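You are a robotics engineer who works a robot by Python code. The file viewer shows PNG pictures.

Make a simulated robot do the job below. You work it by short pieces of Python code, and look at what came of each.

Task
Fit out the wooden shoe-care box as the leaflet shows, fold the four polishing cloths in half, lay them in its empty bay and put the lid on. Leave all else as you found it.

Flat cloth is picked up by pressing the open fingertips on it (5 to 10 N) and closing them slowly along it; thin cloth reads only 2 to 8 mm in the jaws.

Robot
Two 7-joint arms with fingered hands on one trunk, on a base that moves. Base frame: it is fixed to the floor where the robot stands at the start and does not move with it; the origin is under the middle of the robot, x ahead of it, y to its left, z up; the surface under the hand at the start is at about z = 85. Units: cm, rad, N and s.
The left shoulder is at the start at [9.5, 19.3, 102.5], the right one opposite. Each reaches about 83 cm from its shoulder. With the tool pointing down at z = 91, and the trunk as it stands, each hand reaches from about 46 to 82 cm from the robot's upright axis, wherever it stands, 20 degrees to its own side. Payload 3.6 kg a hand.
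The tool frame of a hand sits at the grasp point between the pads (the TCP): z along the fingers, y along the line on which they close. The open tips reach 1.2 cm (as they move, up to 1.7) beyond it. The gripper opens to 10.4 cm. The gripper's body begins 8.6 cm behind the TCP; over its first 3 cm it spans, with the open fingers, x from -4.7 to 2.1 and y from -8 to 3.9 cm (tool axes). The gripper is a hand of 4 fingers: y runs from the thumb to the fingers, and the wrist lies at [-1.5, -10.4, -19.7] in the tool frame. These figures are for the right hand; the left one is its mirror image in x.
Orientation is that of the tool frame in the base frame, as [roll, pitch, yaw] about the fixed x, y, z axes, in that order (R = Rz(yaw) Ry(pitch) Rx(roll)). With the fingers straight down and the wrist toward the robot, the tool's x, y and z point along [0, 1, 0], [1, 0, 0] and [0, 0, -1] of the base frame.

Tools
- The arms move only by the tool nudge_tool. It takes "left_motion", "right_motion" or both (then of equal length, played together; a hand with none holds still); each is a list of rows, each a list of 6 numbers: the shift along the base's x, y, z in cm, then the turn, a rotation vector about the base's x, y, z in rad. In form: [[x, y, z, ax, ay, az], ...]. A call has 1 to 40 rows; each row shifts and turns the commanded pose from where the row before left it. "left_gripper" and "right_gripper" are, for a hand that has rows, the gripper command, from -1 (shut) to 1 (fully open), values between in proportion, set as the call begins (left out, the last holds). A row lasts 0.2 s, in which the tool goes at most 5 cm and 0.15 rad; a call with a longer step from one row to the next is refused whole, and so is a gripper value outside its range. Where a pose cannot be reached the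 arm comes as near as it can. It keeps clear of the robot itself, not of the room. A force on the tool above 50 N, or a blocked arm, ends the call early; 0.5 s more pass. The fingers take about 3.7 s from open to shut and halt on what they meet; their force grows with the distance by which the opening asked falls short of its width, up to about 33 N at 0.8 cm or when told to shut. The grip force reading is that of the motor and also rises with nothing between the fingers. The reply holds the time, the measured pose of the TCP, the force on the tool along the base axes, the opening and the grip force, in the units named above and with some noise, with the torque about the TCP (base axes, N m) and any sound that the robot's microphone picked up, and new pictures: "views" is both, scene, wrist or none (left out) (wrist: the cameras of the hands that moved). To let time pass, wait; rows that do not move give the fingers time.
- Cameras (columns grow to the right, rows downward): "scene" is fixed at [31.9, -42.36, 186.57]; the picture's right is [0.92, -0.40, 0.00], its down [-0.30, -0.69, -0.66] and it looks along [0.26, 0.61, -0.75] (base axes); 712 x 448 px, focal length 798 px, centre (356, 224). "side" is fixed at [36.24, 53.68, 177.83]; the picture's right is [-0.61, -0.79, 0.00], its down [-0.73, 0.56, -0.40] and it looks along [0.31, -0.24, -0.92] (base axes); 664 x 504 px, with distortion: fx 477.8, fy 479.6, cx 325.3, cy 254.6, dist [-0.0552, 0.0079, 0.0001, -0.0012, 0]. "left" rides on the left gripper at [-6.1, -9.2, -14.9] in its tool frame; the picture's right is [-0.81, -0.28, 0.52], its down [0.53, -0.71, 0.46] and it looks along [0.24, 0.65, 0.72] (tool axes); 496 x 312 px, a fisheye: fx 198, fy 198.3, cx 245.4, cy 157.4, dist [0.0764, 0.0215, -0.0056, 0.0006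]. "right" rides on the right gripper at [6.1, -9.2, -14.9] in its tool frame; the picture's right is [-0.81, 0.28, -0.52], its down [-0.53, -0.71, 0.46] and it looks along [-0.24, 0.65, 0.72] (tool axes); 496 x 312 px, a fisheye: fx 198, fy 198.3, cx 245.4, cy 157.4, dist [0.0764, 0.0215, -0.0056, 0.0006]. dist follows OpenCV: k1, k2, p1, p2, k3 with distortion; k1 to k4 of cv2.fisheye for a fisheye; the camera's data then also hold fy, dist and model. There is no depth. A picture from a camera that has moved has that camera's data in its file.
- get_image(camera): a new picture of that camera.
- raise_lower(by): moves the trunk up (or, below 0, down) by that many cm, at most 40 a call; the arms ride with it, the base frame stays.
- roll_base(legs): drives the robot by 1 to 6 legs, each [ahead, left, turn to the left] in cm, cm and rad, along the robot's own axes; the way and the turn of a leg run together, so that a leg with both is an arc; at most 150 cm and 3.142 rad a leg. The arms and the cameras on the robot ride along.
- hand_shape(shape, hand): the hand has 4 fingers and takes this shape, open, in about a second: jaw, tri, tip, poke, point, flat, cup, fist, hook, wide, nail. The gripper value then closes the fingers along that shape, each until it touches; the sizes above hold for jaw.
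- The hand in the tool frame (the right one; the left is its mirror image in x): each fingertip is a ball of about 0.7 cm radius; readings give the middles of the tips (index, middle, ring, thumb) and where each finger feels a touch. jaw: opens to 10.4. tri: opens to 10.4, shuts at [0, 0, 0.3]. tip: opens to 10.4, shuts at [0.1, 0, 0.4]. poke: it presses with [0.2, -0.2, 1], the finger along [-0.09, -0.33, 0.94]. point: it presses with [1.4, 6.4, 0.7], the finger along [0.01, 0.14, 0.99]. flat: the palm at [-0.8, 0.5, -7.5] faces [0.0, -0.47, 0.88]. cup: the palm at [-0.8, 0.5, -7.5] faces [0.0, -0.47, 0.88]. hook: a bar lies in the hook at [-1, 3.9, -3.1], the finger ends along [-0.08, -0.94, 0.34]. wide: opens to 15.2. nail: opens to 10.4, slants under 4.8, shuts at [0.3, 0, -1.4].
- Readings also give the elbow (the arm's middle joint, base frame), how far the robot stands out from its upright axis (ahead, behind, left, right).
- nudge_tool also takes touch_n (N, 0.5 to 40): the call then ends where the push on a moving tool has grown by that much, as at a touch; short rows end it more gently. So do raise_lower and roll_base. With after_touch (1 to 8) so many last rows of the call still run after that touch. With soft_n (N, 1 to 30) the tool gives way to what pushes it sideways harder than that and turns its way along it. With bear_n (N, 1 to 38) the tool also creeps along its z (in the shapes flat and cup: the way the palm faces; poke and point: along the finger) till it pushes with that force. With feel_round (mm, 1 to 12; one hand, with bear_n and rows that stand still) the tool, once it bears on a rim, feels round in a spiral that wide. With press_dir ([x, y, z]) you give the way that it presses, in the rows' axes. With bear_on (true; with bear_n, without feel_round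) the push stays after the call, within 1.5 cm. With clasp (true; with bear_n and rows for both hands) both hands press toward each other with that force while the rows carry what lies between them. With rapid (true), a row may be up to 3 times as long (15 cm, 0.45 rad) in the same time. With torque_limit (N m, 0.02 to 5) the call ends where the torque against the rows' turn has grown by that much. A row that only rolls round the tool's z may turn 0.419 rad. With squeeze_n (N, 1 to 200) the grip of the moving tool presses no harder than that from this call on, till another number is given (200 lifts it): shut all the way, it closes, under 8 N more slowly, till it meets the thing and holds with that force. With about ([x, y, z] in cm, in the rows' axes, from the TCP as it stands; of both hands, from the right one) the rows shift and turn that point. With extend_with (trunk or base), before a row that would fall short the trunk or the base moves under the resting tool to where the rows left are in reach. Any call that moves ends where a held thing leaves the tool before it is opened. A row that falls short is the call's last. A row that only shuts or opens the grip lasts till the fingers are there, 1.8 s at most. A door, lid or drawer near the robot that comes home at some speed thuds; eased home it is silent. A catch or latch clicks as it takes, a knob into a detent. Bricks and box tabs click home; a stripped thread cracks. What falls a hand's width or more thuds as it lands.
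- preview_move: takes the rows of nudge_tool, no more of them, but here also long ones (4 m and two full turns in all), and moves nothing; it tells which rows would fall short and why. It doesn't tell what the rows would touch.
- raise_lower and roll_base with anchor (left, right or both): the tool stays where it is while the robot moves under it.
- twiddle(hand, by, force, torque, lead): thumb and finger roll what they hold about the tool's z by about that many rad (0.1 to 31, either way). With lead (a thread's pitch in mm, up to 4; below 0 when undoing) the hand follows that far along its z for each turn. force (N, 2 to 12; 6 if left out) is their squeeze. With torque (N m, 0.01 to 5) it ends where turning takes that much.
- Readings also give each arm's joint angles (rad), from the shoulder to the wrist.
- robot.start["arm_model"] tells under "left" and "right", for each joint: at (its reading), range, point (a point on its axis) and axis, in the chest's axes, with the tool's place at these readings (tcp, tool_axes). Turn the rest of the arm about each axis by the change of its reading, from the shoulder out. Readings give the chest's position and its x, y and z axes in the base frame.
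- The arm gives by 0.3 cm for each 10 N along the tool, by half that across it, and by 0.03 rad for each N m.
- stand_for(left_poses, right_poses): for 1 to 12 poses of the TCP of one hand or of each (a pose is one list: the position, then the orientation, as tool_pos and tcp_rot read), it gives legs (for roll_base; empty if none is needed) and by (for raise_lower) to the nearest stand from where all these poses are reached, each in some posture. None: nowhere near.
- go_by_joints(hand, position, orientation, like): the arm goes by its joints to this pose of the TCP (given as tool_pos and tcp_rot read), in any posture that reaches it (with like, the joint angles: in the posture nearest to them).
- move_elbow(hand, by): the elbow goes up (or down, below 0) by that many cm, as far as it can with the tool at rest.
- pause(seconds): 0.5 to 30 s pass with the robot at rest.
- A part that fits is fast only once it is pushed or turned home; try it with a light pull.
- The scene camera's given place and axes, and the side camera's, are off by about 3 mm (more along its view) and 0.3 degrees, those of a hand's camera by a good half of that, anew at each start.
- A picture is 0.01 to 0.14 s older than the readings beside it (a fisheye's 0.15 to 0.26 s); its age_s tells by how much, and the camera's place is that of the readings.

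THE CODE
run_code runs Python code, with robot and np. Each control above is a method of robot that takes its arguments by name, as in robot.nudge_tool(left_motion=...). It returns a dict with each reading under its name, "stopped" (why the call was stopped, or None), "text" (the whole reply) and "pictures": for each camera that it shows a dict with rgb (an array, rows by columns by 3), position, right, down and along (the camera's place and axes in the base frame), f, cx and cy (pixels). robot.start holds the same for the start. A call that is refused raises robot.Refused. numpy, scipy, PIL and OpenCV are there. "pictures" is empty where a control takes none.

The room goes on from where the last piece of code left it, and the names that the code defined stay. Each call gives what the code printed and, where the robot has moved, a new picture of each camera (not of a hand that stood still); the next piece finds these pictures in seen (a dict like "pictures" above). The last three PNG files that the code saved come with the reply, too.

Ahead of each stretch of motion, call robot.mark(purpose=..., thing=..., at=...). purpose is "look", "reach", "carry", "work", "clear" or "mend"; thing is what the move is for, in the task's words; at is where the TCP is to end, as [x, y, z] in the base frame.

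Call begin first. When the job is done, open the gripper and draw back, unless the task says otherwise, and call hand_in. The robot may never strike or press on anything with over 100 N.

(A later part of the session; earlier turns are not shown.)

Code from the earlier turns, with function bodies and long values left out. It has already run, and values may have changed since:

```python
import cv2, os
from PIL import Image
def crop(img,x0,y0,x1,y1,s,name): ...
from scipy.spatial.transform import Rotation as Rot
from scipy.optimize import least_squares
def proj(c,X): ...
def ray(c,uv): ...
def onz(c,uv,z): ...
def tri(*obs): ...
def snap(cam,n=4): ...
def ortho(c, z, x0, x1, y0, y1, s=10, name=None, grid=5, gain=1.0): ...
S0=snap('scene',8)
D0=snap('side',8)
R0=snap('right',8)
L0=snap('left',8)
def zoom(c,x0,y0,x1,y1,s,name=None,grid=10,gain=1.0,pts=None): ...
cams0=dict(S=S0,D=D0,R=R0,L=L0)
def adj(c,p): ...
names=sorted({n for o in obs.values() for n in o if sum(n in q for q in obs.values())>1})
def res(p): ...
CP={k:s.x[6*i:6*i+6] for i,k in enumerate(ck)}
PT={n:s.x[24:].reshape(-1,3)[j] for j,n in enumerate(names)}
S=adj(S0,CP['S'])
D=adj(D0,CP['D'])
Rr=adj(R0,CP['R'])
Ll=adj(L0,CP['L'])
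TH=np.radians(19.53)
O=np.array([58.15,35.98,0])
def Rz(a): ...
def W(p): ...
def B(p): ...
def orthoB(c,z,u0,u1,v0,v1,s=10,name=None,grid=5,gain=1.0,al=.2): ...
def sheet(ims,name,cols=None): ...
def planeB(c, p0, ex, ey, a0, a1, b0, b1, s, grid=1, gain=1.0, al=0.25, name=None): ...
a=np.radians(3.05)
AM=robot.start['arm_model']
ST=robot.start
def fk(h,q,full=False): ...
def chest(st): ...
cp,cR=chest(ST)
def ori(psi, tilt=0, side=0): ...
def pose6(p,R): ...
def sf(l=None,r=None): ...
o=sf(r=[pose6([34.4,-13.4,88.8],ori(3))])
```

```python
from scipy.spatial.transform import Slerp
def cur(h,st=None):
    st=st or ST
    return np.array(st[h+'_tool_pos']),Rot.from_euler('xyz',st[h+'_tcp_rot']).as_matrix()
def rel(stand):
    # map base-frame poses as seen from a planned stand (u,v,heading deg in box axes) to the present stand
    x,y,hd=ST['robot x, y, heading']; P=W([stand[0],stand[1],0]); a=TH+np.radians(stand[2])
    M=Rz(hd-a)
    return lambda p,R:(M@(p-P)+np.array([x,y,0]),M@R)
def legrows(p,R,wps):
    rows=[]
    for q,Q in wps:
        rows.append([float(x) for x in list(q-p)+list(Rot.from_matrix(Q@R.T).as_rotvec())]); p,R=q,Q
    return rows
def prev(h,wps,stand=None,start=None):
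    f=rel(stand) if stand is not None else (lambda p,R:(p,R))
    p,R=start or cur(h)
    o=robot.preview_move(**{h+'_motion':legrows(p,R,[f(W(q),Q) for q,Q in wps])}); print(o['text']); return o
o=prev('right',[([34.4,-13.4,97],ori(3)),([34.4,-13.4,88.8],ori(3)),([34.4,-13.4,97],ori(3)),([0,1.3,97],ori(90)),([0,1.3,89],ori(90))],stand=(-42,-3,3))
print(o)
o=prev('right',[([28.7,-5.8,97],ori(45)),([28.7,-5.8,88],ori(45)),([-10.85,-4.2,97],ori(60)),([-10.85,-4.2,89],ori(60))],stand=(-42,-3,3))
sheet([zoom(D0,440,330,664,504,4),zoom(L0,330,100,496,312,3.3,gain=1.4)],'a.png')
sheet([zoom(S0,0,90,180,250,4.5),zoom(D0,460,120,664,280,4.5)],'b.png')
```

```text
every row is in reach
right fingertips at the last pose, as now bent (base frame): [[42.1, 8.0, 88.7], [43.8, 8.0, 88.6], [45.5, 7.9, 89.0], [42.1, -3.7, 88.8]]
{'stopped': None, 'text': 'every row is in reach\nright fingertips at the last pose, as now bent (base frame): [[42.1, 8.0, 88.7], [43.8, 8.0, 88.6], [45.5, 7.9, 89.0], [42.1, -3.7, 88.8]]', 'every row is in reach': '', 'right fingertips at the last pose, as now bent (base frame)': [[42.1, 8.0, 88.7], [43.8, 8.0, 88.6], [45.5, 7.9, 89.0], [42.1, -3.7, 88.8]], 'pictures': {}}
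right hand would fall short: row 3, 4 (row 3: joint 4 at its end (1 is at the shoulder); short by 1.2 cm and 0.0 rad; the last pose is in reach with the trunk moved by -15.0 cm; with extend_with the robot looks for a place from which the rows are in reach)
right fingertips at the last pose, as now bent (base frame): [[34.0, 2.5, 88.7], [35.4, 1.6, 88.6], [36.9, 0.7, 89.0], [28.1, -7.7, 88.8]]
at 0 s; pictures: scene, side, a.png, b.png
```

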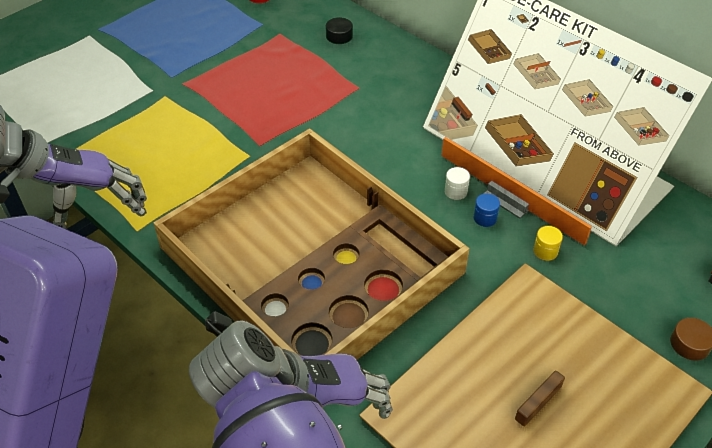

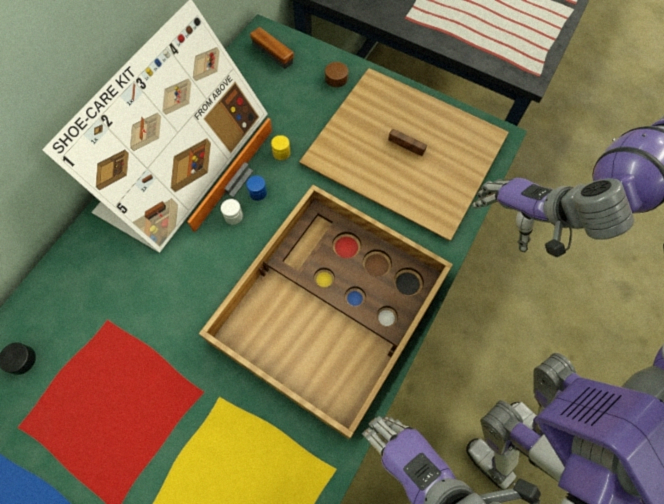

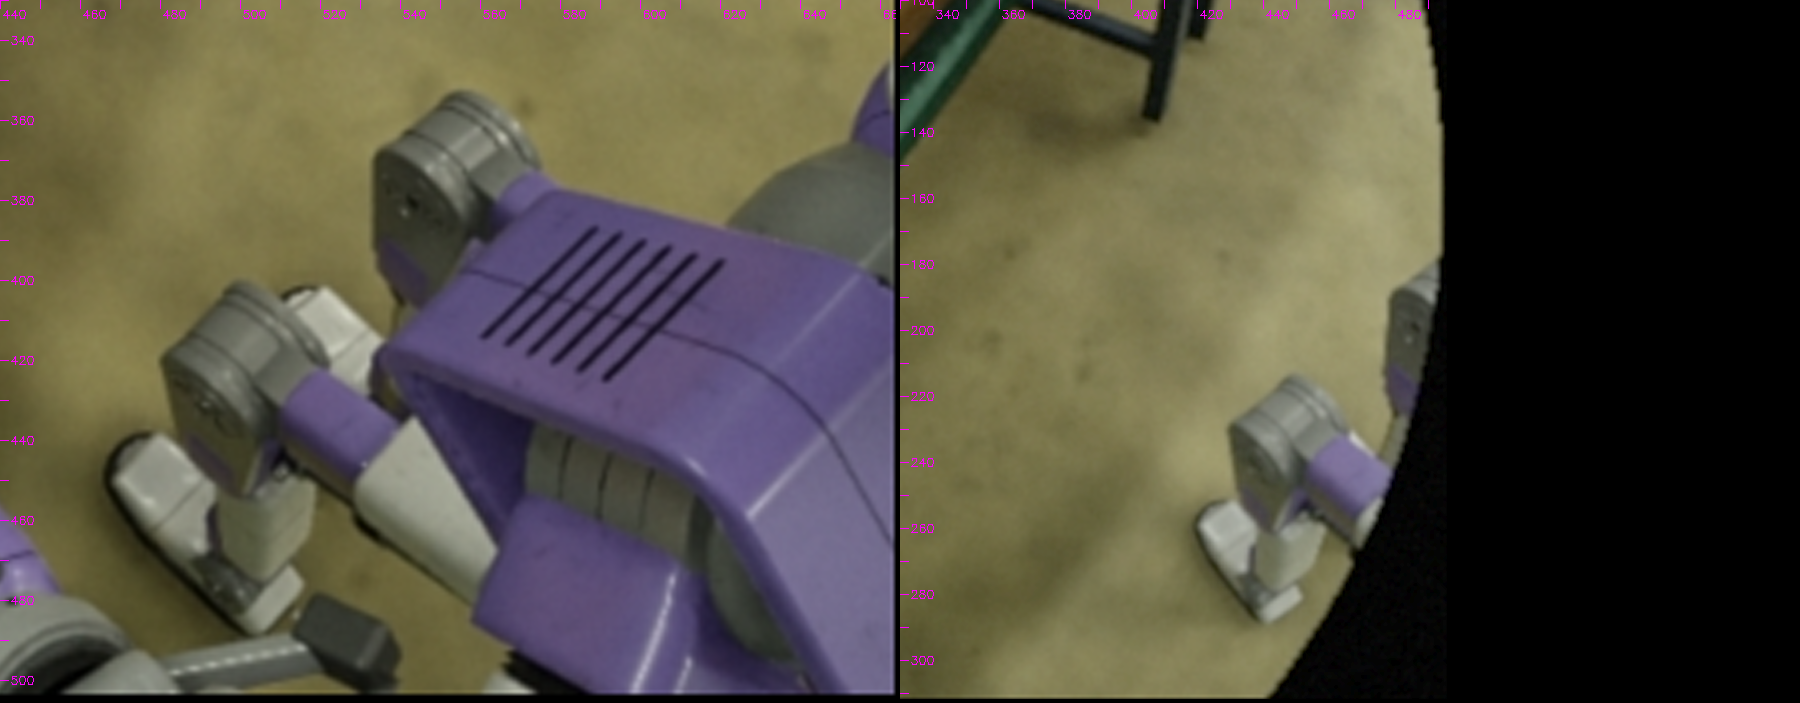

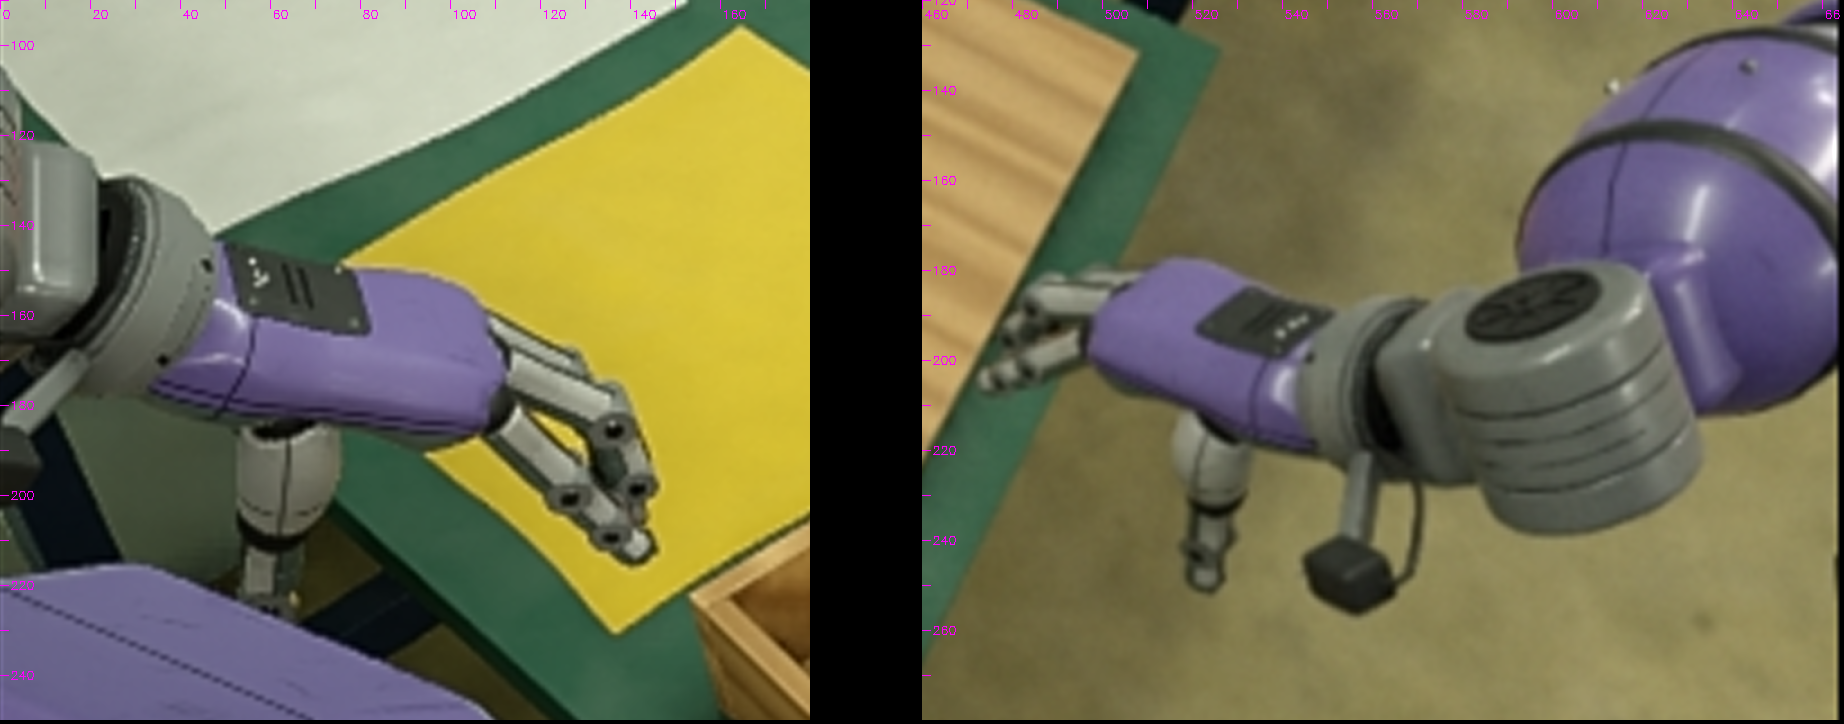

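```python
print('knee',tri((D,(492,431)),(Ll,(438,241))),'\ntoe',tri((D,(472,440)),(Ll,(422,253))))
print('chest corner',tri((D,(578,377)),(S,(116,258))),tri((D,(535,418)),(S,(30,215))))
def ik(h,P,Rt,q0,qref=None,it=60):
    q=np.array(q0,float); rg=np.array(AM[h]['range'])
    for i in range(it):
        p,R,pts,ax=fk(h,q,True)
        e=np.r_[(P-p)/25,Rot.from_matrix(Rt@R.T).as_rotvec()]
        J=np.vstack([np.cross(ax,p-pts).T/25,ax.T])
        Ji=J.T@np.linalg.inv(J@J.T+1e-3*np.eye(6)); dq=Ji@e
        if qref is not None and i<it-12: dq+=(np.eye(7)-Ji@J)@(.1*(qref-q))
        dq*=min(1,.3/(np.abs(dq).max()+1e-9)); q=np.clip(q+dq,rg[:,0],rg[:,1])
        if qref is None and np.abs(e).max()<2e-4: break
    p,R,pts,_=fk(h,q,True)
    return q,np.linalg.norm(P-p),pts
CH0=(np.array([7.7,0,103.74]),np.array(ST['chest axes']).T)
def chestAt(stand,ch=None):
    ch=ch or CH0
    M=Rz(TH+np.radians(stand[2])); return W([stand[0],stand[1],0])+M@ch[0],M@ch[1]
def chk(h,wps,stand,q0=None,ch=None,verbose=True):
    cp,cR=chestAt(stand,ch); q=np.array(q0 if q0 is not None else ST[h+'_joint angles']); out=[]
    for p,R in wps:
        q,e,pts=ik(h,cR.T@(W(p)-cp),cR.T@R,q); out.append((q,e))
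        if verbose: print(np.array(p),'q',q,'err %.1f'%e,'elbow',B(cR@pts[3]+cp).round(0))
    return out
for stand in[(-42,-14,3),(-42,-20,3),(-40,-20,3),(-40,-20,15),(-40,-14,-10)]:
    print(stand)
    chk('right',[([34.4,-13.4,97],ori(3)),([34.4,-13.4,88.8],ori(3)),([0,1.3,97],ori(90)),([29.5,-25,88],ori(30)),([4,-4.2,89],ori(45)),([28.7,-5.8,88],ori(35)),([-10.85,-4.2,89],ori(60)),([-10.85,-4.2,89],ori(90))],stand)
```

```text
knee (array([13.21, 12.64, 37.82]), [array([-0.1,  0.1]), array([ 0.1, -0. ])]) 
toe (array([10.63, 12.26, 10.09]), [array([-0.9,  1.2]), array([ 0.8, -0.8])])
chest corner (array([ 26.91,  21.87, 115.95]), [array([-16.4, -19.3]), array([-27.5,   3.5])]) (array([ 23.04,  30.53, 116.94]), [array([6.1, 6.7]), array([ 9.1, -1.2])])
(-42, -14, 3)
[ 34.4 -13.4  97. ] q [ 2.44 -0.07 -1.48  0.37  1.31 -1.23  0.46] err 0.0 elbow [ -2. -26. 110.]
[ 34.4 -13.4  88.8] q [ 2.31  0.07 -1.55  0.66  1.23 -1.14  0.66] err 0.0 elbow [ -1. -30. 106.]
[ 0.   1.3 97. ] q [ 2.38  0.27 -1.31  1.74  1.78 -1.2   0.01] err 0.0 elbow [ -1. -37. 108.]
[ 29.5 -25.   88. ] q [ 2.25  0.59 -1.46  1.18  1.47 -1.07  0.13] err 0.0 elbow [ -3. -46. 104.]
[ 4.  -4.2 89. ] q [ 2.34  0.43 -1.5   2.05  1.21 -1.23  0.98] err 0.0 elbow [ -2. -42. 107.]
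[28.7 -5.8 88. ] q [ 2.27  0.13 -1.49  0.91  1.41 -1.05  0.25] err 0.0 elbow [ -0. -32. 105.]
[-10.85  -4.2   89.  ] q [ 2.4   0.37 -1.46  2.45  1.23 -1.27  1.19] err 0.0 elbow [ -2. -40. 109.]
[-10.85  -4.2   89.  ] q [ 2.34  0.46 -1.45  2.32  1.53 -1.02  0.41] err 0.0 elbow [ -2. -43. 107.]
(-42, -20, 3)
[ 34.4 -13.4  97. ] q [ 2.44 -0.27 -1.52  0.13  1.35 -1.19  0.44] err 1.8 elbow [ -4. -26. 109.]
[ 34.4 -13.4  88.8] q [ 2.31 -0.2  -1.59  0.29  1.32 -1.09  0.56] err 0.5 elbow [ -2. -28. 106.]
[ 0.   1.3 97. ] q [ 2.41  0.09 -1.35  1.57  1.77 -1.16  0.01] err 0.0 elbow [ -1. -37. 110.]
[ 29.5 -25.   88. ] q [ 2.3   0.46 -1.55  1.14  1.47 -1.03  0.25] err 0.0 elbow [ -2. -49. 105.]
[ 4.  -4.2 89. ] q [ 2.42  0.23 -1.58  1.9   1.23 -1.18  1.04] err 0.0 elbow [ -1. -42. 109.]
[28.7 -5.8 88. ] q [ 2.3  -0.1  -1.54  0.63  1.49 -1.02  0.2 ] err 0.0 elbow [ -1. -31. 105.]
[-10.85  -4.2   89.  ] q [ 2.49  0.17 -1.54  2.27  1.22 -1.2   1.25] err 0.0 elbow [ -2. -40. 111.]
[-10.85  -4.2   89.  ] q [ 2.42  0.26 -1.53  2.16  1.51 -0.94  0.48] err 0.0 elbow [ -1. -42. 109.]
(-40, -20, 3)
[ 34.4 -13.4  97. ] q [ 2.45 -0.23 -1.48  0.25  1.29 -1.23  0.51] err 0.0 elbow [ -1. -27. 110.]
[ 34.4 -13.4  88.8] q [ 2.32 -0.05 -1.56  0.63  1.21 -1.16  0.76] err 0.0 elbow [  1. -33. 106.]
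[ 0.   1.3 97. ] q [ 2.39  0.09 -1.31  1.64  1.72 -1.18  0.09] err 0.0 elbow [  1. -37. 109.]
[ 29.5 -25.   88. ] q [ 2.27  0.52 -1.49  1.28  1.39 -1.07  0.33] err 0.0 elbow [ -1. -50. 104.]
[ 4.  -4.2 89. ] q [ 2.37  0.23 -1.52  1.96  1.18 -1.26  1.09] err 0.0 elbow [  1. -41. 108.]
[28.7 -5.8 88. ] q [ 2.28 -0.01 -1.51  0.85  1.38 -1.05  0.35] err 0.0 elbow [  1. -34. 105.]
[-10.85  -4.2   89.  ] q [ 2.43  0.13 -1.47  2.31  1.2  -1.3   1.29] err 0.0 elbow [  1. -38. 110.]
[-10.85  -4.2   89.  ] q [ 2.36  0.24 -1.46  2.21  1.45 -1.03  0.56] err 0.0 elbow [  1. -42. 107.]
(-40, -20, 15)
[ 34.4 -13.4  97. ] q [ 2.45  0.33 -1.54  0.95  1.22 -1.36  0.85] err 0.0 elbow [  4. -36. 110.]
[ 34.4 -13.4  88.8] q [ 2.33  0.38 -1.59  1.08  1.14 -1.25  0.97] err 0.0 elbow [  5. -37. 106.]
[ 0.   1.3 97. ] q [ 2.43  0.37 -1.36  1.84  1.71 -1.16  0.22] err 0.0 elbow [  4. -37. 110.]
[ 29.5 -25.   88. ] q [ 2.29  0.88 -1.53  1.51  1.37 -1.08  0.42] err 0.0 elbow [  1. -52. 104.]
[ 4.  -4.2 89. ] q [ 2.38  0.5  -1.53  2.14  1.17 -1.33  1.19] err 0.0 elbow [  5. -41. 107.]
[28.7 -5.8 88. ] q [ 2.3   0.38 -1.55  1.21  1.31 -1.08  0.55] err 0.0 elbow [  5. -37. 105.]
[-10.85  -4.2   89.  ] q [ 2.44  0.33 -1.47  2.46  1.2  -1.39  1.43] err 0.0 elbow [  4. -36. 110.]
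[-10.85  -4.2   89.  ] q [ 2.37  0.47 -1.46  2.37  1.4  -1.08  0.7 ] err 0.0 elbow [  5. -40. 107.]
(-40, -14, -10)
[ 34.4 -13.4  97. ] q [ 2.45 -0.39 -1.52  0.18  1.42 -1.16  0.38] err 2.2 elbow [ -5. -25. 109.]
[ 34.4 -13.4  88.8] q [ 2.31 -0.4  -1.57  0.03  1.42 -1.04  0.33] err 5.3 elbow [ -5. -25. 105.]
[ 0.   1.3 97. ] q [ 2.97 -0.4  -1.29  0.03  1.74 -2.01 -2.47] err 33.1 elbow [-12. -23. 122.]
[ 29.5 -25.   88. ] q [ 2.62 -0.4  -1.33  0.03  1.72 -1.46 -1.65] err 18.8 elbow [ -7. -24. 114.]
[ 4.  -4.2 89. ] q [ 2.8  -0.4  -1.5   0.03  1.58 -1.96 -2.16] err 35.2 elbow [ -9. -24. 118.]
[28.7 -5.8 88. ] q [ 2.35 -0.4  -1.38  0.03  1.72 -1.06 -0.49] err 7.8 elbow [ -5. -25. 107.]
[-10.85  -4.2   89.  ] q [ 2.78 -0.4  -1.66  0.03  1.47 -2.01 -2.87] err 47.6 elbow [ -9. -24. 117.]
[-10.85  -4.2   89.  ] q [ 2.19 -0.4  -1.67  0.03  1.49 -2.01 -3.  ] err 38.7 elbow [ -4. -25. 102.]
at 0 s; pictures: none, as the robot has not moved
```

```python
print('leaflet top right',B(tri((D,(195,-3)),(S,(714,78)))[0]),'top left',B(tri((D,(43,148.5)),(Ll,(135,41)))[0]))
def upd(r,show=True):
    global ST
    ST={**ST,**{k:v for k,v in r.items() if k not in('pictures',)}}
    if show: brief(r)
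    return r
def brief(r=None,hs=('left','right')):
    r=r or ST
    print('t',r.get('time'),'stopped:',r.get('stopped'))
    known=('time','left_','right_','trunk travel','robot x','stands out','chest ')
    ex=[l for l in r['text'].split('\n') if not l.startswith(known) or 'touch' in l or 'mean' in l]
    if ex: print('  |',' | '.join(ex))
    for h in hs:
        p,R=cur(h); Rb=Rz(-TH)@R
        print('  %s B%s psi %.1f z%s F%s M%s w %.2f ff %.1f q%s elb%s'%(h[0],B(p),np.degrees(np.arctan2(Rb[1,1],Rb[0,1])),Rb[:,2].round(3).tolist(),np.array(ST[h+'_force'])@Rz(TH),np.array(ST[h+'_moment'])@Rz(TH),ST[h+'_grip_width'],ST[h+'_finger_force'],np.array(ST[h+'_joint angles']),B(ST[h+'_elbow']).round(0)))
def stand():
    x,y,a=ST['robot x, y, heading']; p=B([x,y,0]); return np.array([p[0],p[1],np.degrees(a-TH)])
def legs_to(*stands):
    x,y,a=ST['robot x, y, heading']; legs=[]
    for s in stands:
        P=W([s[0],s[1],0]); b=TH+np.radians(s[2]); t=b-a
        d=(Rz(-a)@(P-[x,y,0]))[:2]
        V=np.eye(2) if abs(t)<1e-6 else np.array([[np.sin(t),-(1-np.cos(t))],[1-np.cos(t),np.sin(t)]])/t
        legs.append([float(v) for v in list(np.linalg.solve(V,d))+[t]]); x,y,a=P[0],P[1],b
    return legs
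def drive(*stands,**kw):
    r=upd(robot.roll_base(legs=legs_to(*stands),**kw)); print('  stand',stand(),'chest',ST['chest position'],ST['stands out']); return r
def mark(purpose,thing,p): robot.mark(purpose=purpose,thing=thing,at=[float(x) for x in W(p)])
print(legs_to((-40,-18,9)))
mark('reach','divider',[34.4,-13.4,89.1])
r=drive((-40,-18,9)); print(r['text'])
```

```text
leaflet top right [ 53.02 -32.03 111.99] top left [ 51.39  10.5  111.66]
[[27.045891901407987, -1.1211582653689285, 0.4999424355939822]]
t 2.2 stopped: None
  l B[-18.12  29.33 100.02] psi 8.8 z[0.002, 0.0, -1.0] F[ 0.44  0.05 -0.1 ] M[-0.02  0.06 -0.01] w 10.37 ff 0.1 q[-0.5   1.11  2.02  2.21  1.8  -1.71  0.21] elb[-49.  29.  99.]
  r B[ 7.28 -8.09 97.78] psi 8.8 z[0.0, 0.0, -1.0] F[-0.03 -0.09  0.  ] M[ 0.01 -0.    0.01] w 10.37 ff 0.1 q[ 2.58  0.36 -1.45  1.98  1.35 -1.69  1.59] elb[  1. -40. 114.]
  stand [-39.8  -17.87   8.6 ] chest [33.63, 9.32, 103.74] [56.0, 29.0, 55.0, 33.0]
time: 2.2
left_tool_pos: [31.27, 57.57, 100.02]
left_tcp_rot: [3.14, 0.0, 2.066]
left_force: [0.4, 0.2, -0.1]
left_moment: [-0.04, 0.05, -0.01]
left_grip_width: 10.37
left_finger_force: 0.1
left_shape: jaw
left_fingertips: [[-0.58, 5.86, 0.29], [1.14, 5.91, 0.48], [2.71, 6.04, 0.0], [-0.04, -5.88, 0.21]]
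left_joint angles: [-0.503, 1.107, 2.018, 2.211, 1.799, -1.712, 0.215]
left_elbow: [2.4, 47.4, 98.8]
right_tool_pos: [67.72, 30.79, 97.78]
right_tcp_rot: [-3.142, 0.0, 2.065]
right_force: [0.0, -0.1, 0.0]
right_moment: [0.01, 0.0, 0.01]
right_grip_width: 10.37
right_finger_force: 0.1
right_shape: jaw
right_fingertips: [[0.61, 5.87, 0.24], [-1.07, 5.89, 0.35], [-2.9, 5.91, 0.01], [0.05, -5.93, 0.21]]
right_joint angles: [2.585, 0.358, -1.452, 1.977, 1.346, -1.688, 1.59]
right_elbow: [72.7, -0.9, 114.0]
trunk travel left (down, up): [-25.3, 28.3]
robot x, y, heading: [26.61, 5.83, 0.491]
stands out: [56.0, 29.0, 55.0, 33.0]
chest position: [33.63, 9.32, 103.74]
chest axes: [[0.7069, 0.38, -0.5965], [-0.4735, 0.8808, 0.0], [0.5254, 0.2825, 0.8026]]
at 2 s; pictures: scene, right, left, side
```

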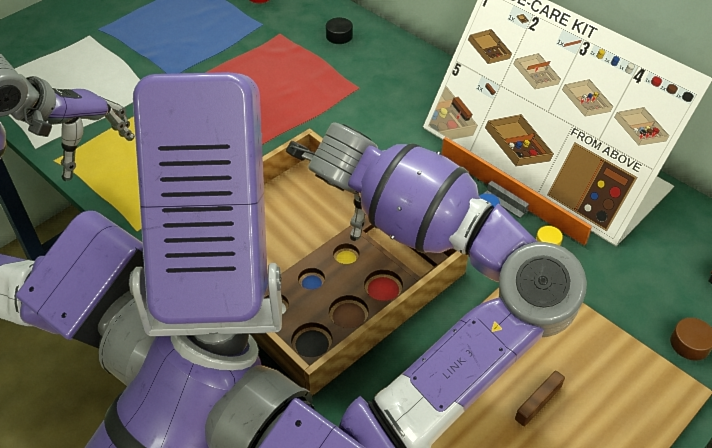

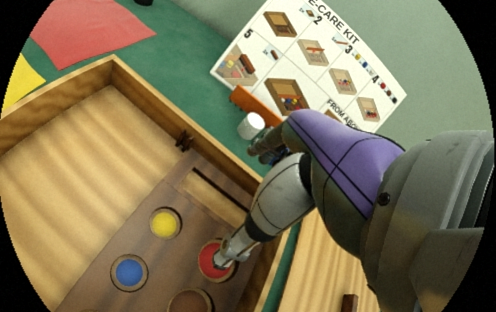

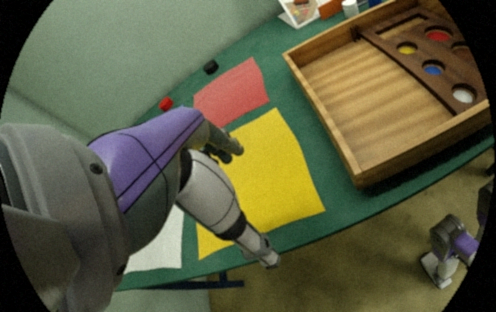

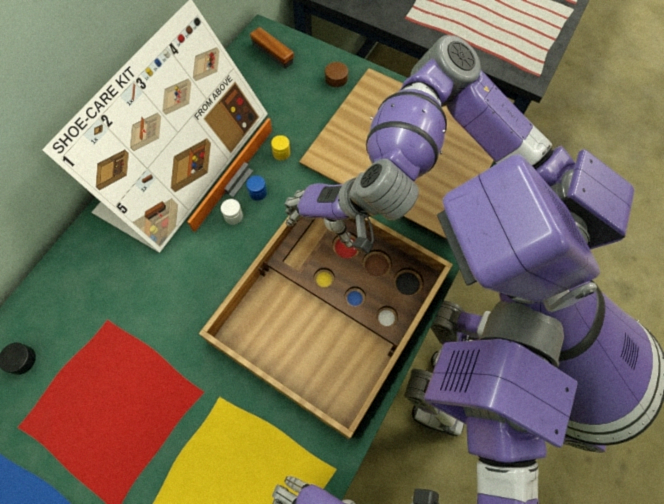

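```python
from scipy.ndimage import map_coordinates, gaussian_filter1d
R1=snap('right',8); L1=snap('left',8); D1=snap('side',6); S1=snap('scene',6)
def cadj(c,p):
    c=dict(c); M=np.array([c['right'],c['down'],c['along']],float).T
    c['position']=np.asarray(c['position'])+M@p[:3]; M=M@Rot.from_rotvec(p[3:6]).as_matrix()
    c['right'],c['down'],c['along']=M.T; return c
CAL={}
for k in 'SDRL':
    M=np.array([cams0[k][a] for a in('right','down','along')]).T; CAL[k]=np.r_[M.T@CP[k][:3],M.T@CP[k][3:]]
def findedge(img,uv,nrm,rng=1.6,thr=8,tang=None):
    ts=np.arange(-rng-1,rng+1.01,.1); tg=np.stack([-nrm[:,1],nrm[:,0]],1); prof=0
    for o in(-1,0,1):
        P=uv[:,None,:]+ts[None,:,None]*nrm[:,None,:]+o*.8*tg[:,None,:]
        prof=prof+np.stack([map_coordinates(img[...,ch].astype(float),[P[...,1],P[...,0]],order=1,mode='nearest') for ch in range(3)],-1)/3
    g=np.linalg.norm(gaussian_filter1d(prof,5,axis=1,order=1,mode='nearest'),axis=2)*10
    m=np.abs(ts)<=rng+1e-6; gi=np.where(m,g,-1); k=gi.argmax(1); i=np.arange(len(k))
    ok=(g[i,k]>thr)&(np.abs(ts[k])<rng-.05)&(uv[:,0]>2)&(uv[:,1]>2)&(uv[:,0]<img.shape[1]-3)&(uv[:,1]<img.shape[0]-3)
    return uv+ts[k][:,None]*nrm,ok
def seg(a,b,n,m=.04):
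    t=np.linspace(m,1-m,n)[:,None]; a=np.array(a,float);b=np.array(b,float); return a+t*(b-a),np.repeat(((b-a)/np.linalg.norm(b-a))[None],n,0)
def circ(c,r,n,a0=0,a1=2*np.pi):
    t=np.linspace(a0,a1,n,endpoint=False); return np.array(c)+r*np.stack([np.cos(t),np.sin(t),0*t],1),np.stack([-np.sin(t),np.cos(t),0*t],1)
def rect(cu,cv,a,hu,hv,z,n):
    C=[np.array([cu,cv,z])+Rz(a)@[su*hu,sv*hv,0] for su,sv in((1,1),(1,-1),(-1,-1),(-1,1))]
    return [seg(C[i],C[(i+1)%4],n) for i in range(4)]
def cat(l): return np.vstack([x[0] for x in l]),np.vstack([x[1] for x in l])
def boxmodel(p):
    cu,cv,a,zr,hu,hv,wt,zi,u0,du,vj,vt,rj,rt,lu,lv,la,lz,lhu,lhv=p
    l=rect(cu,cv,a,hu,hv,zr,24)+rect(cu,cv,a,hu-wt,hv-wt,zr,24)
    for i in range(3):
        for v,r in((vj,rj),(vt,rt)): l.append(circ(np.array([cu,cv,zi])+Rz(a)@[u0+i*du,v,0],r,24))
    l+=rect(lu,lv,la,lhu,lhv,lz,16)
    return cat(l)
def fitedges(model,p0,views,sig,freecal=False,rounds=(1.6,1.2,1.0),thr=10,show=True,maskf=None):
    p=np.array(p0,float); ks=sorted({k for k,_ in views}) if freecal else []; cal={k:CAL[k].copy() for k in CAL}; n=len(p); sig=np.array(sig,float)
    for rng in rounds:
        data=[]; X,T=model(p)
        for k,c in views:
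            cc=cadj(c,cal[k]) if k else c
            uv=proj(cc,W(X)); t=proj(cc,W(X+.05*T))-uv; t/=np.linalg.norm(t,axis=1)[:,None]+1e-9; nr=np.stack([t[:,1],-t[:,0]],1)
            e,ok=findedge(c['rgb'],uv,nr,rng,thr)
            rgb=c['rgb'][np.clip(uv[:,1].round().astype(int),0,c['rgb'].shape[0]-1),np.clip(uv[:,0].round().astype(int),0,c['rgb'].shape[1]-1)].astype(int)
            if maskf: ok&=maskf(k,cc,X,uv,rgb)
            data.append((e,nr,ok))
        def rs(x,split=False):
            X,_=model(x[:n]); r=[]
            for (k,c),(e,nr,ok) in zip(views,data):
                cc=cadj(c,x[n+6*ks.index(k):][:6] if k in ks else cal[k]) if k else c
                d=((proj(cc,W(X[ok]))-e[ok])*nr[ok]).sum(1); r.append(d)
            if split: return r
            r=[np.sign(d)*np.sqrt(np.log1p((d/.35)**2))*(.45 if freecal else 1) for d in r]
            r.append((x[:n]-p0)/sig)
            for i,k in enumerate(ks):
                f=1 if k in 'SD' else .6; r.append(x[n+6*i:][:6]/np.array([.3,.3,.5,.0052,.0052,.0052])/f)
            return np.concatenate(r)
        s=least_squares(rs,np.concatenate([p]+[cal[k] for k in ks]),x_scale='jac',max_nfev=40); p=s.x[:n]
        for i,k in enumerate(ks): cal[k]=s.x[n+6*i:][:6]
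    if show: print('fit',[(k,len(d),round(float(np.median(np.abs(d))),2)) for (k,_),d in zip(views,rs(s.x,True)) if len(d)])
    return (p,cal) if freecal else p
def woodmask(k,cc,X,uv,rgb): return ~((rgb[:,2]>rgb[:,1]+5)&(rgb[:,0]>rgb[:,1]))
bp0=np.array([0,0,0,91.15,16.5,19,1,87,-10.86,7.44,-4.22,-12.84,2.1,2.95,5.9,-42,np.radians(2.1),86.05,19,16.5])
VIEWS=[('S',S0),('D',D0),('R',R0),('L',L0),('R',R1),('L',L1),('D',D1)]
bp,cal=fitedges(boxmodel,bp0,VIEWS,[1,1,.1]+[1]*13+[.1,1,1,1],freecal=True,rounds=(2,1.5,1.2,1),maskf=woodmask)
print(bp,np.degrees(bp[[2,16]]))
for k in cal: print(k,cal[k][:3],np.degrees(cal[k][3:]),'| was',CAL[k][:3],np.degrees(CAL[k][3:]))
X,_=boxmodel(bp)
zoom(R1,0,20,330,312,4,'a.png',pts=proj(cadj(R1,cal['R']),W(X)))
zoom(L1,250,0,496,210,5,'b.png',pts=proj(cadj(L1,cal['L']),W(X)))
```

```text
fit [('S', 342, 0.09), ('D', 356, 0.1), ('R', 266, 0.1), ('L', 259, 0.19), ('R', 156, 0.13), ('L', 199, 0.12), ('D', 290, 0.1)]
[  0.04  -0.06   0.    91.03  16.55  19.05   1.02  86.95 -10.83   7.42  -4.24 -12.84   2.12   3.     5.91 -42.09   0.04  85.99  19.08  16.56] [0.   2.09]
S [ 0.01 -0.11  0.13] [-0.02  0.16 -0.06] | was [ 0.04  0.02 -0.08] [ 0.08  0.1  -0.04]
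D [-0.08  0.09  0.12] [-0.12 -0.   -0.14] | was [-0.05 -0.03  0.13] [-0.19 -0.04 -0.26]
R [ 0.01 -0.2   0.12] [-0.29 -0.12  0.12] | was [-0.08 -0.17  0.01] [-0.16  0.03  0.12]
L [ 0.09 -0.01  0.  ] [ 0.04  0.16 -0.02] | was [ 0.13  0.07 -0.14] [ 0.14 -0.06 -0.06]
at 2 s; pictures: a.png, b.png
```

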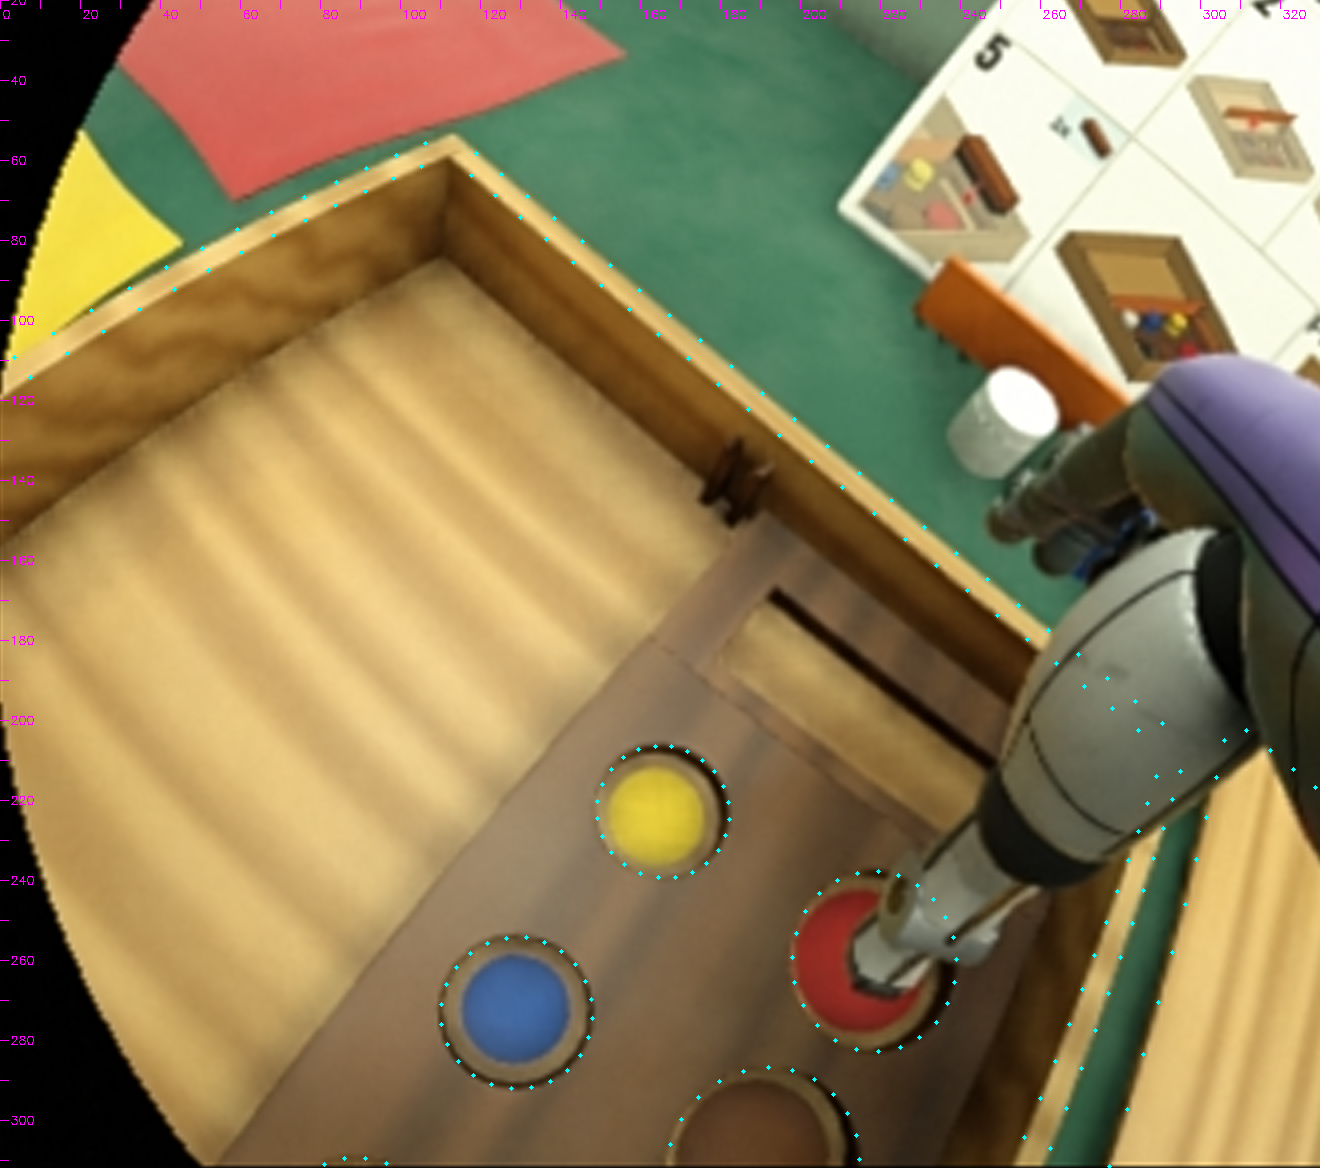

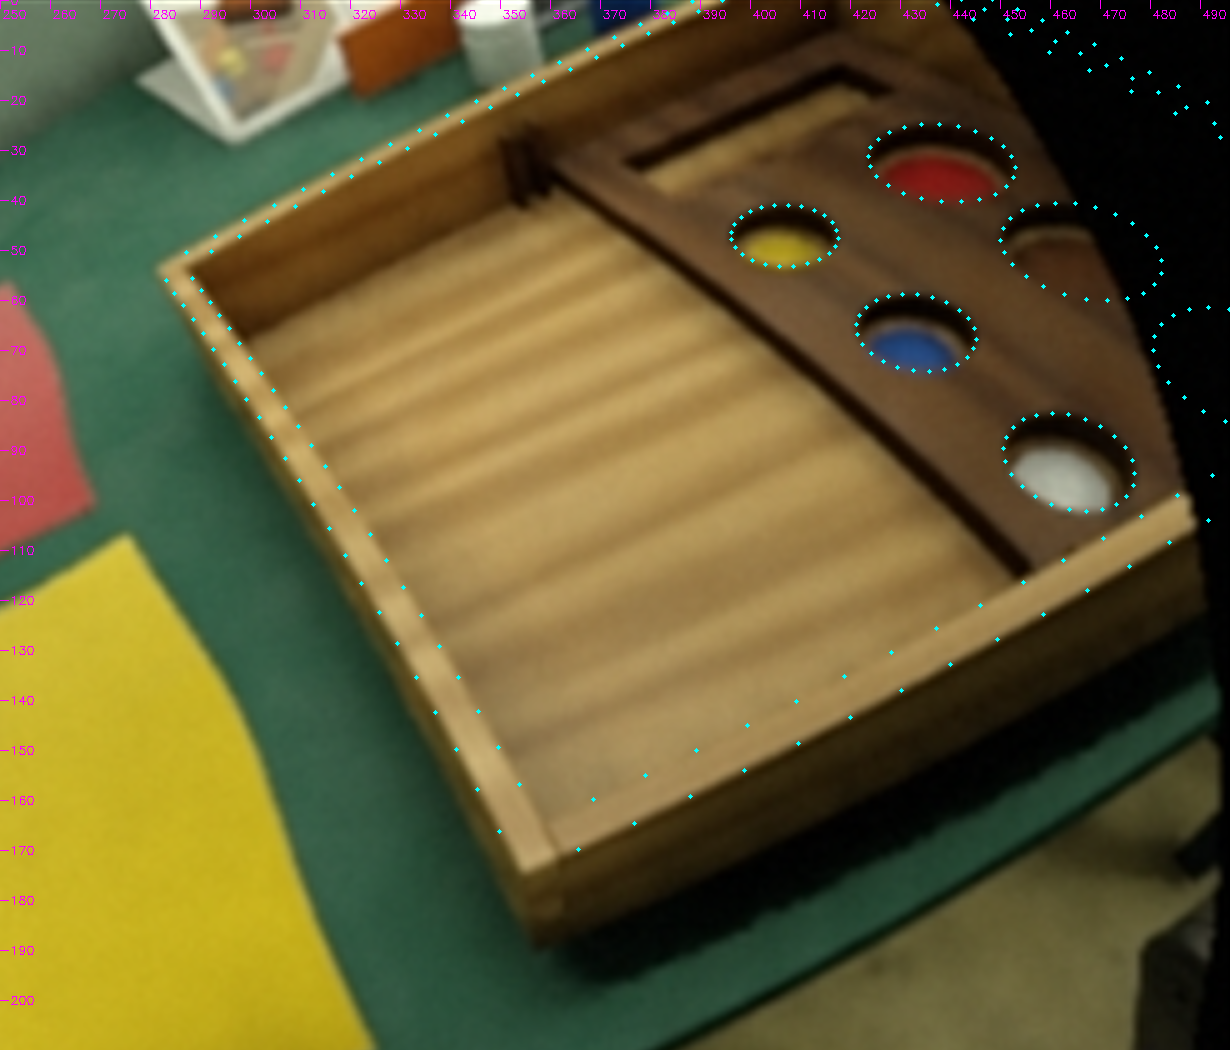

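```python
CAL=cal; O=W([bp[0],bp[1],0]); TH+=bp[2]; bp[14]-=bp[0];bp[15]-=bp[1]; bp[:3]=0
S=cadj(S0,CAL['S']);D=cadj(D0,CAL['D']);Rr=cadj(R0,CAL['R']);Ll=cadj(L0,CAL['L'])
KEY=dict(scene='S',side='D',right='R',left='L')
def cam(name,n=4): return cadj(snap(name,n),CAL[KEY[name]])
def divmodel(p):
    cu,cv,a,zt,hl,ht,H=p
    def P(x,y,z): return np.array([cu,cv,zt])+Rz(a)@[x,y,0]+[0,0,z]
    return cat([seg(P(-ht,hl,0),P(-ht,-hl,0),30),seg(P(ht,hl,0),P(ht,-hl,0),30),seg(P(-ht,hl,0),P(-ht,hl,-H),10,.15),seg(P(-ht,-hl,0),P(-ht,-hl,-H),10,.15),seg(P(-ht,hl,-H),P(-ht,5,-H),10),seg(P(-ht,-hl,-H),P(-ht,-5,-H),10)])
V0=[('S',S0),('D',D0),('R',R0),('L',L0),('R',R1)]
dp=fitedges(divmodel,[34.4,-13.4,np.radians(3.05),89.8,15.35,.3,4.4],V0,[1,1,.1,1,1,.2,1]);print(dp,np.degrees(dp[2]))
def topmodel(p): return circ(p[:3],p[3],32)
JAR={}
for n,k in(('yellow','jy'),('blue','jb'),('white','jw')):
    JAR[n]=fitedges(topmodel,list(B(PT[k]))+[1.95],V0 if n=='white' else V0[:4],[1,1,1,.5]); print(n,JAR[n])
R1c=cadj(R1,CAL['R']);L1c=cadj(L1,CAL['L'])
sheet([planeB(c,[u,0,0],[0,1,0],[0,0,1],4,-2,85,92,60,gain=1.6) for u in (14.7,15.5) for c in (S,Rr,R1c,L1c)],'a.png',4)
X,_=divmodel(dp)
zoom(S0,420,120,620,280,7,'b.png',pts=proj(S,W(np.vstack([X]+[topmodel(JAR[n])[0] for n in JAR]))))
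```

```text
fit [('S', 92, 0.1), ('D', 100, 0.11), ('R', 45, 0.26), ('L', 85, 0.32), ('R', 46, 0.15)]
[ 34.39 -13.43   0.05  89.73  15.39   0.35   4.28] 2.9322784416372625
fit [('S', 32, 0.1), ('D', 32, 0.1), ('R', 32, 0.2), ('L', 32, 0.2)]
yellow [ 29.43 -25.11  89.14   2.  ]
fit [('S', 29, 0.09), ('D', 32, 0.08), ('R', 31, 0.29), ('L', 32, 0.25)]
blue [ 27.66 -13.52  89.16   1.97]
fit [('S', 32, 0.1), ('D', 32, 0.1), ('R', 16, 0.25), ('L', 32, 0.3), ('R', 32, 0.21)]
white [28.73 -5.86 89.11  2.03]
at 2 s; pictures: a.png, b.png
```

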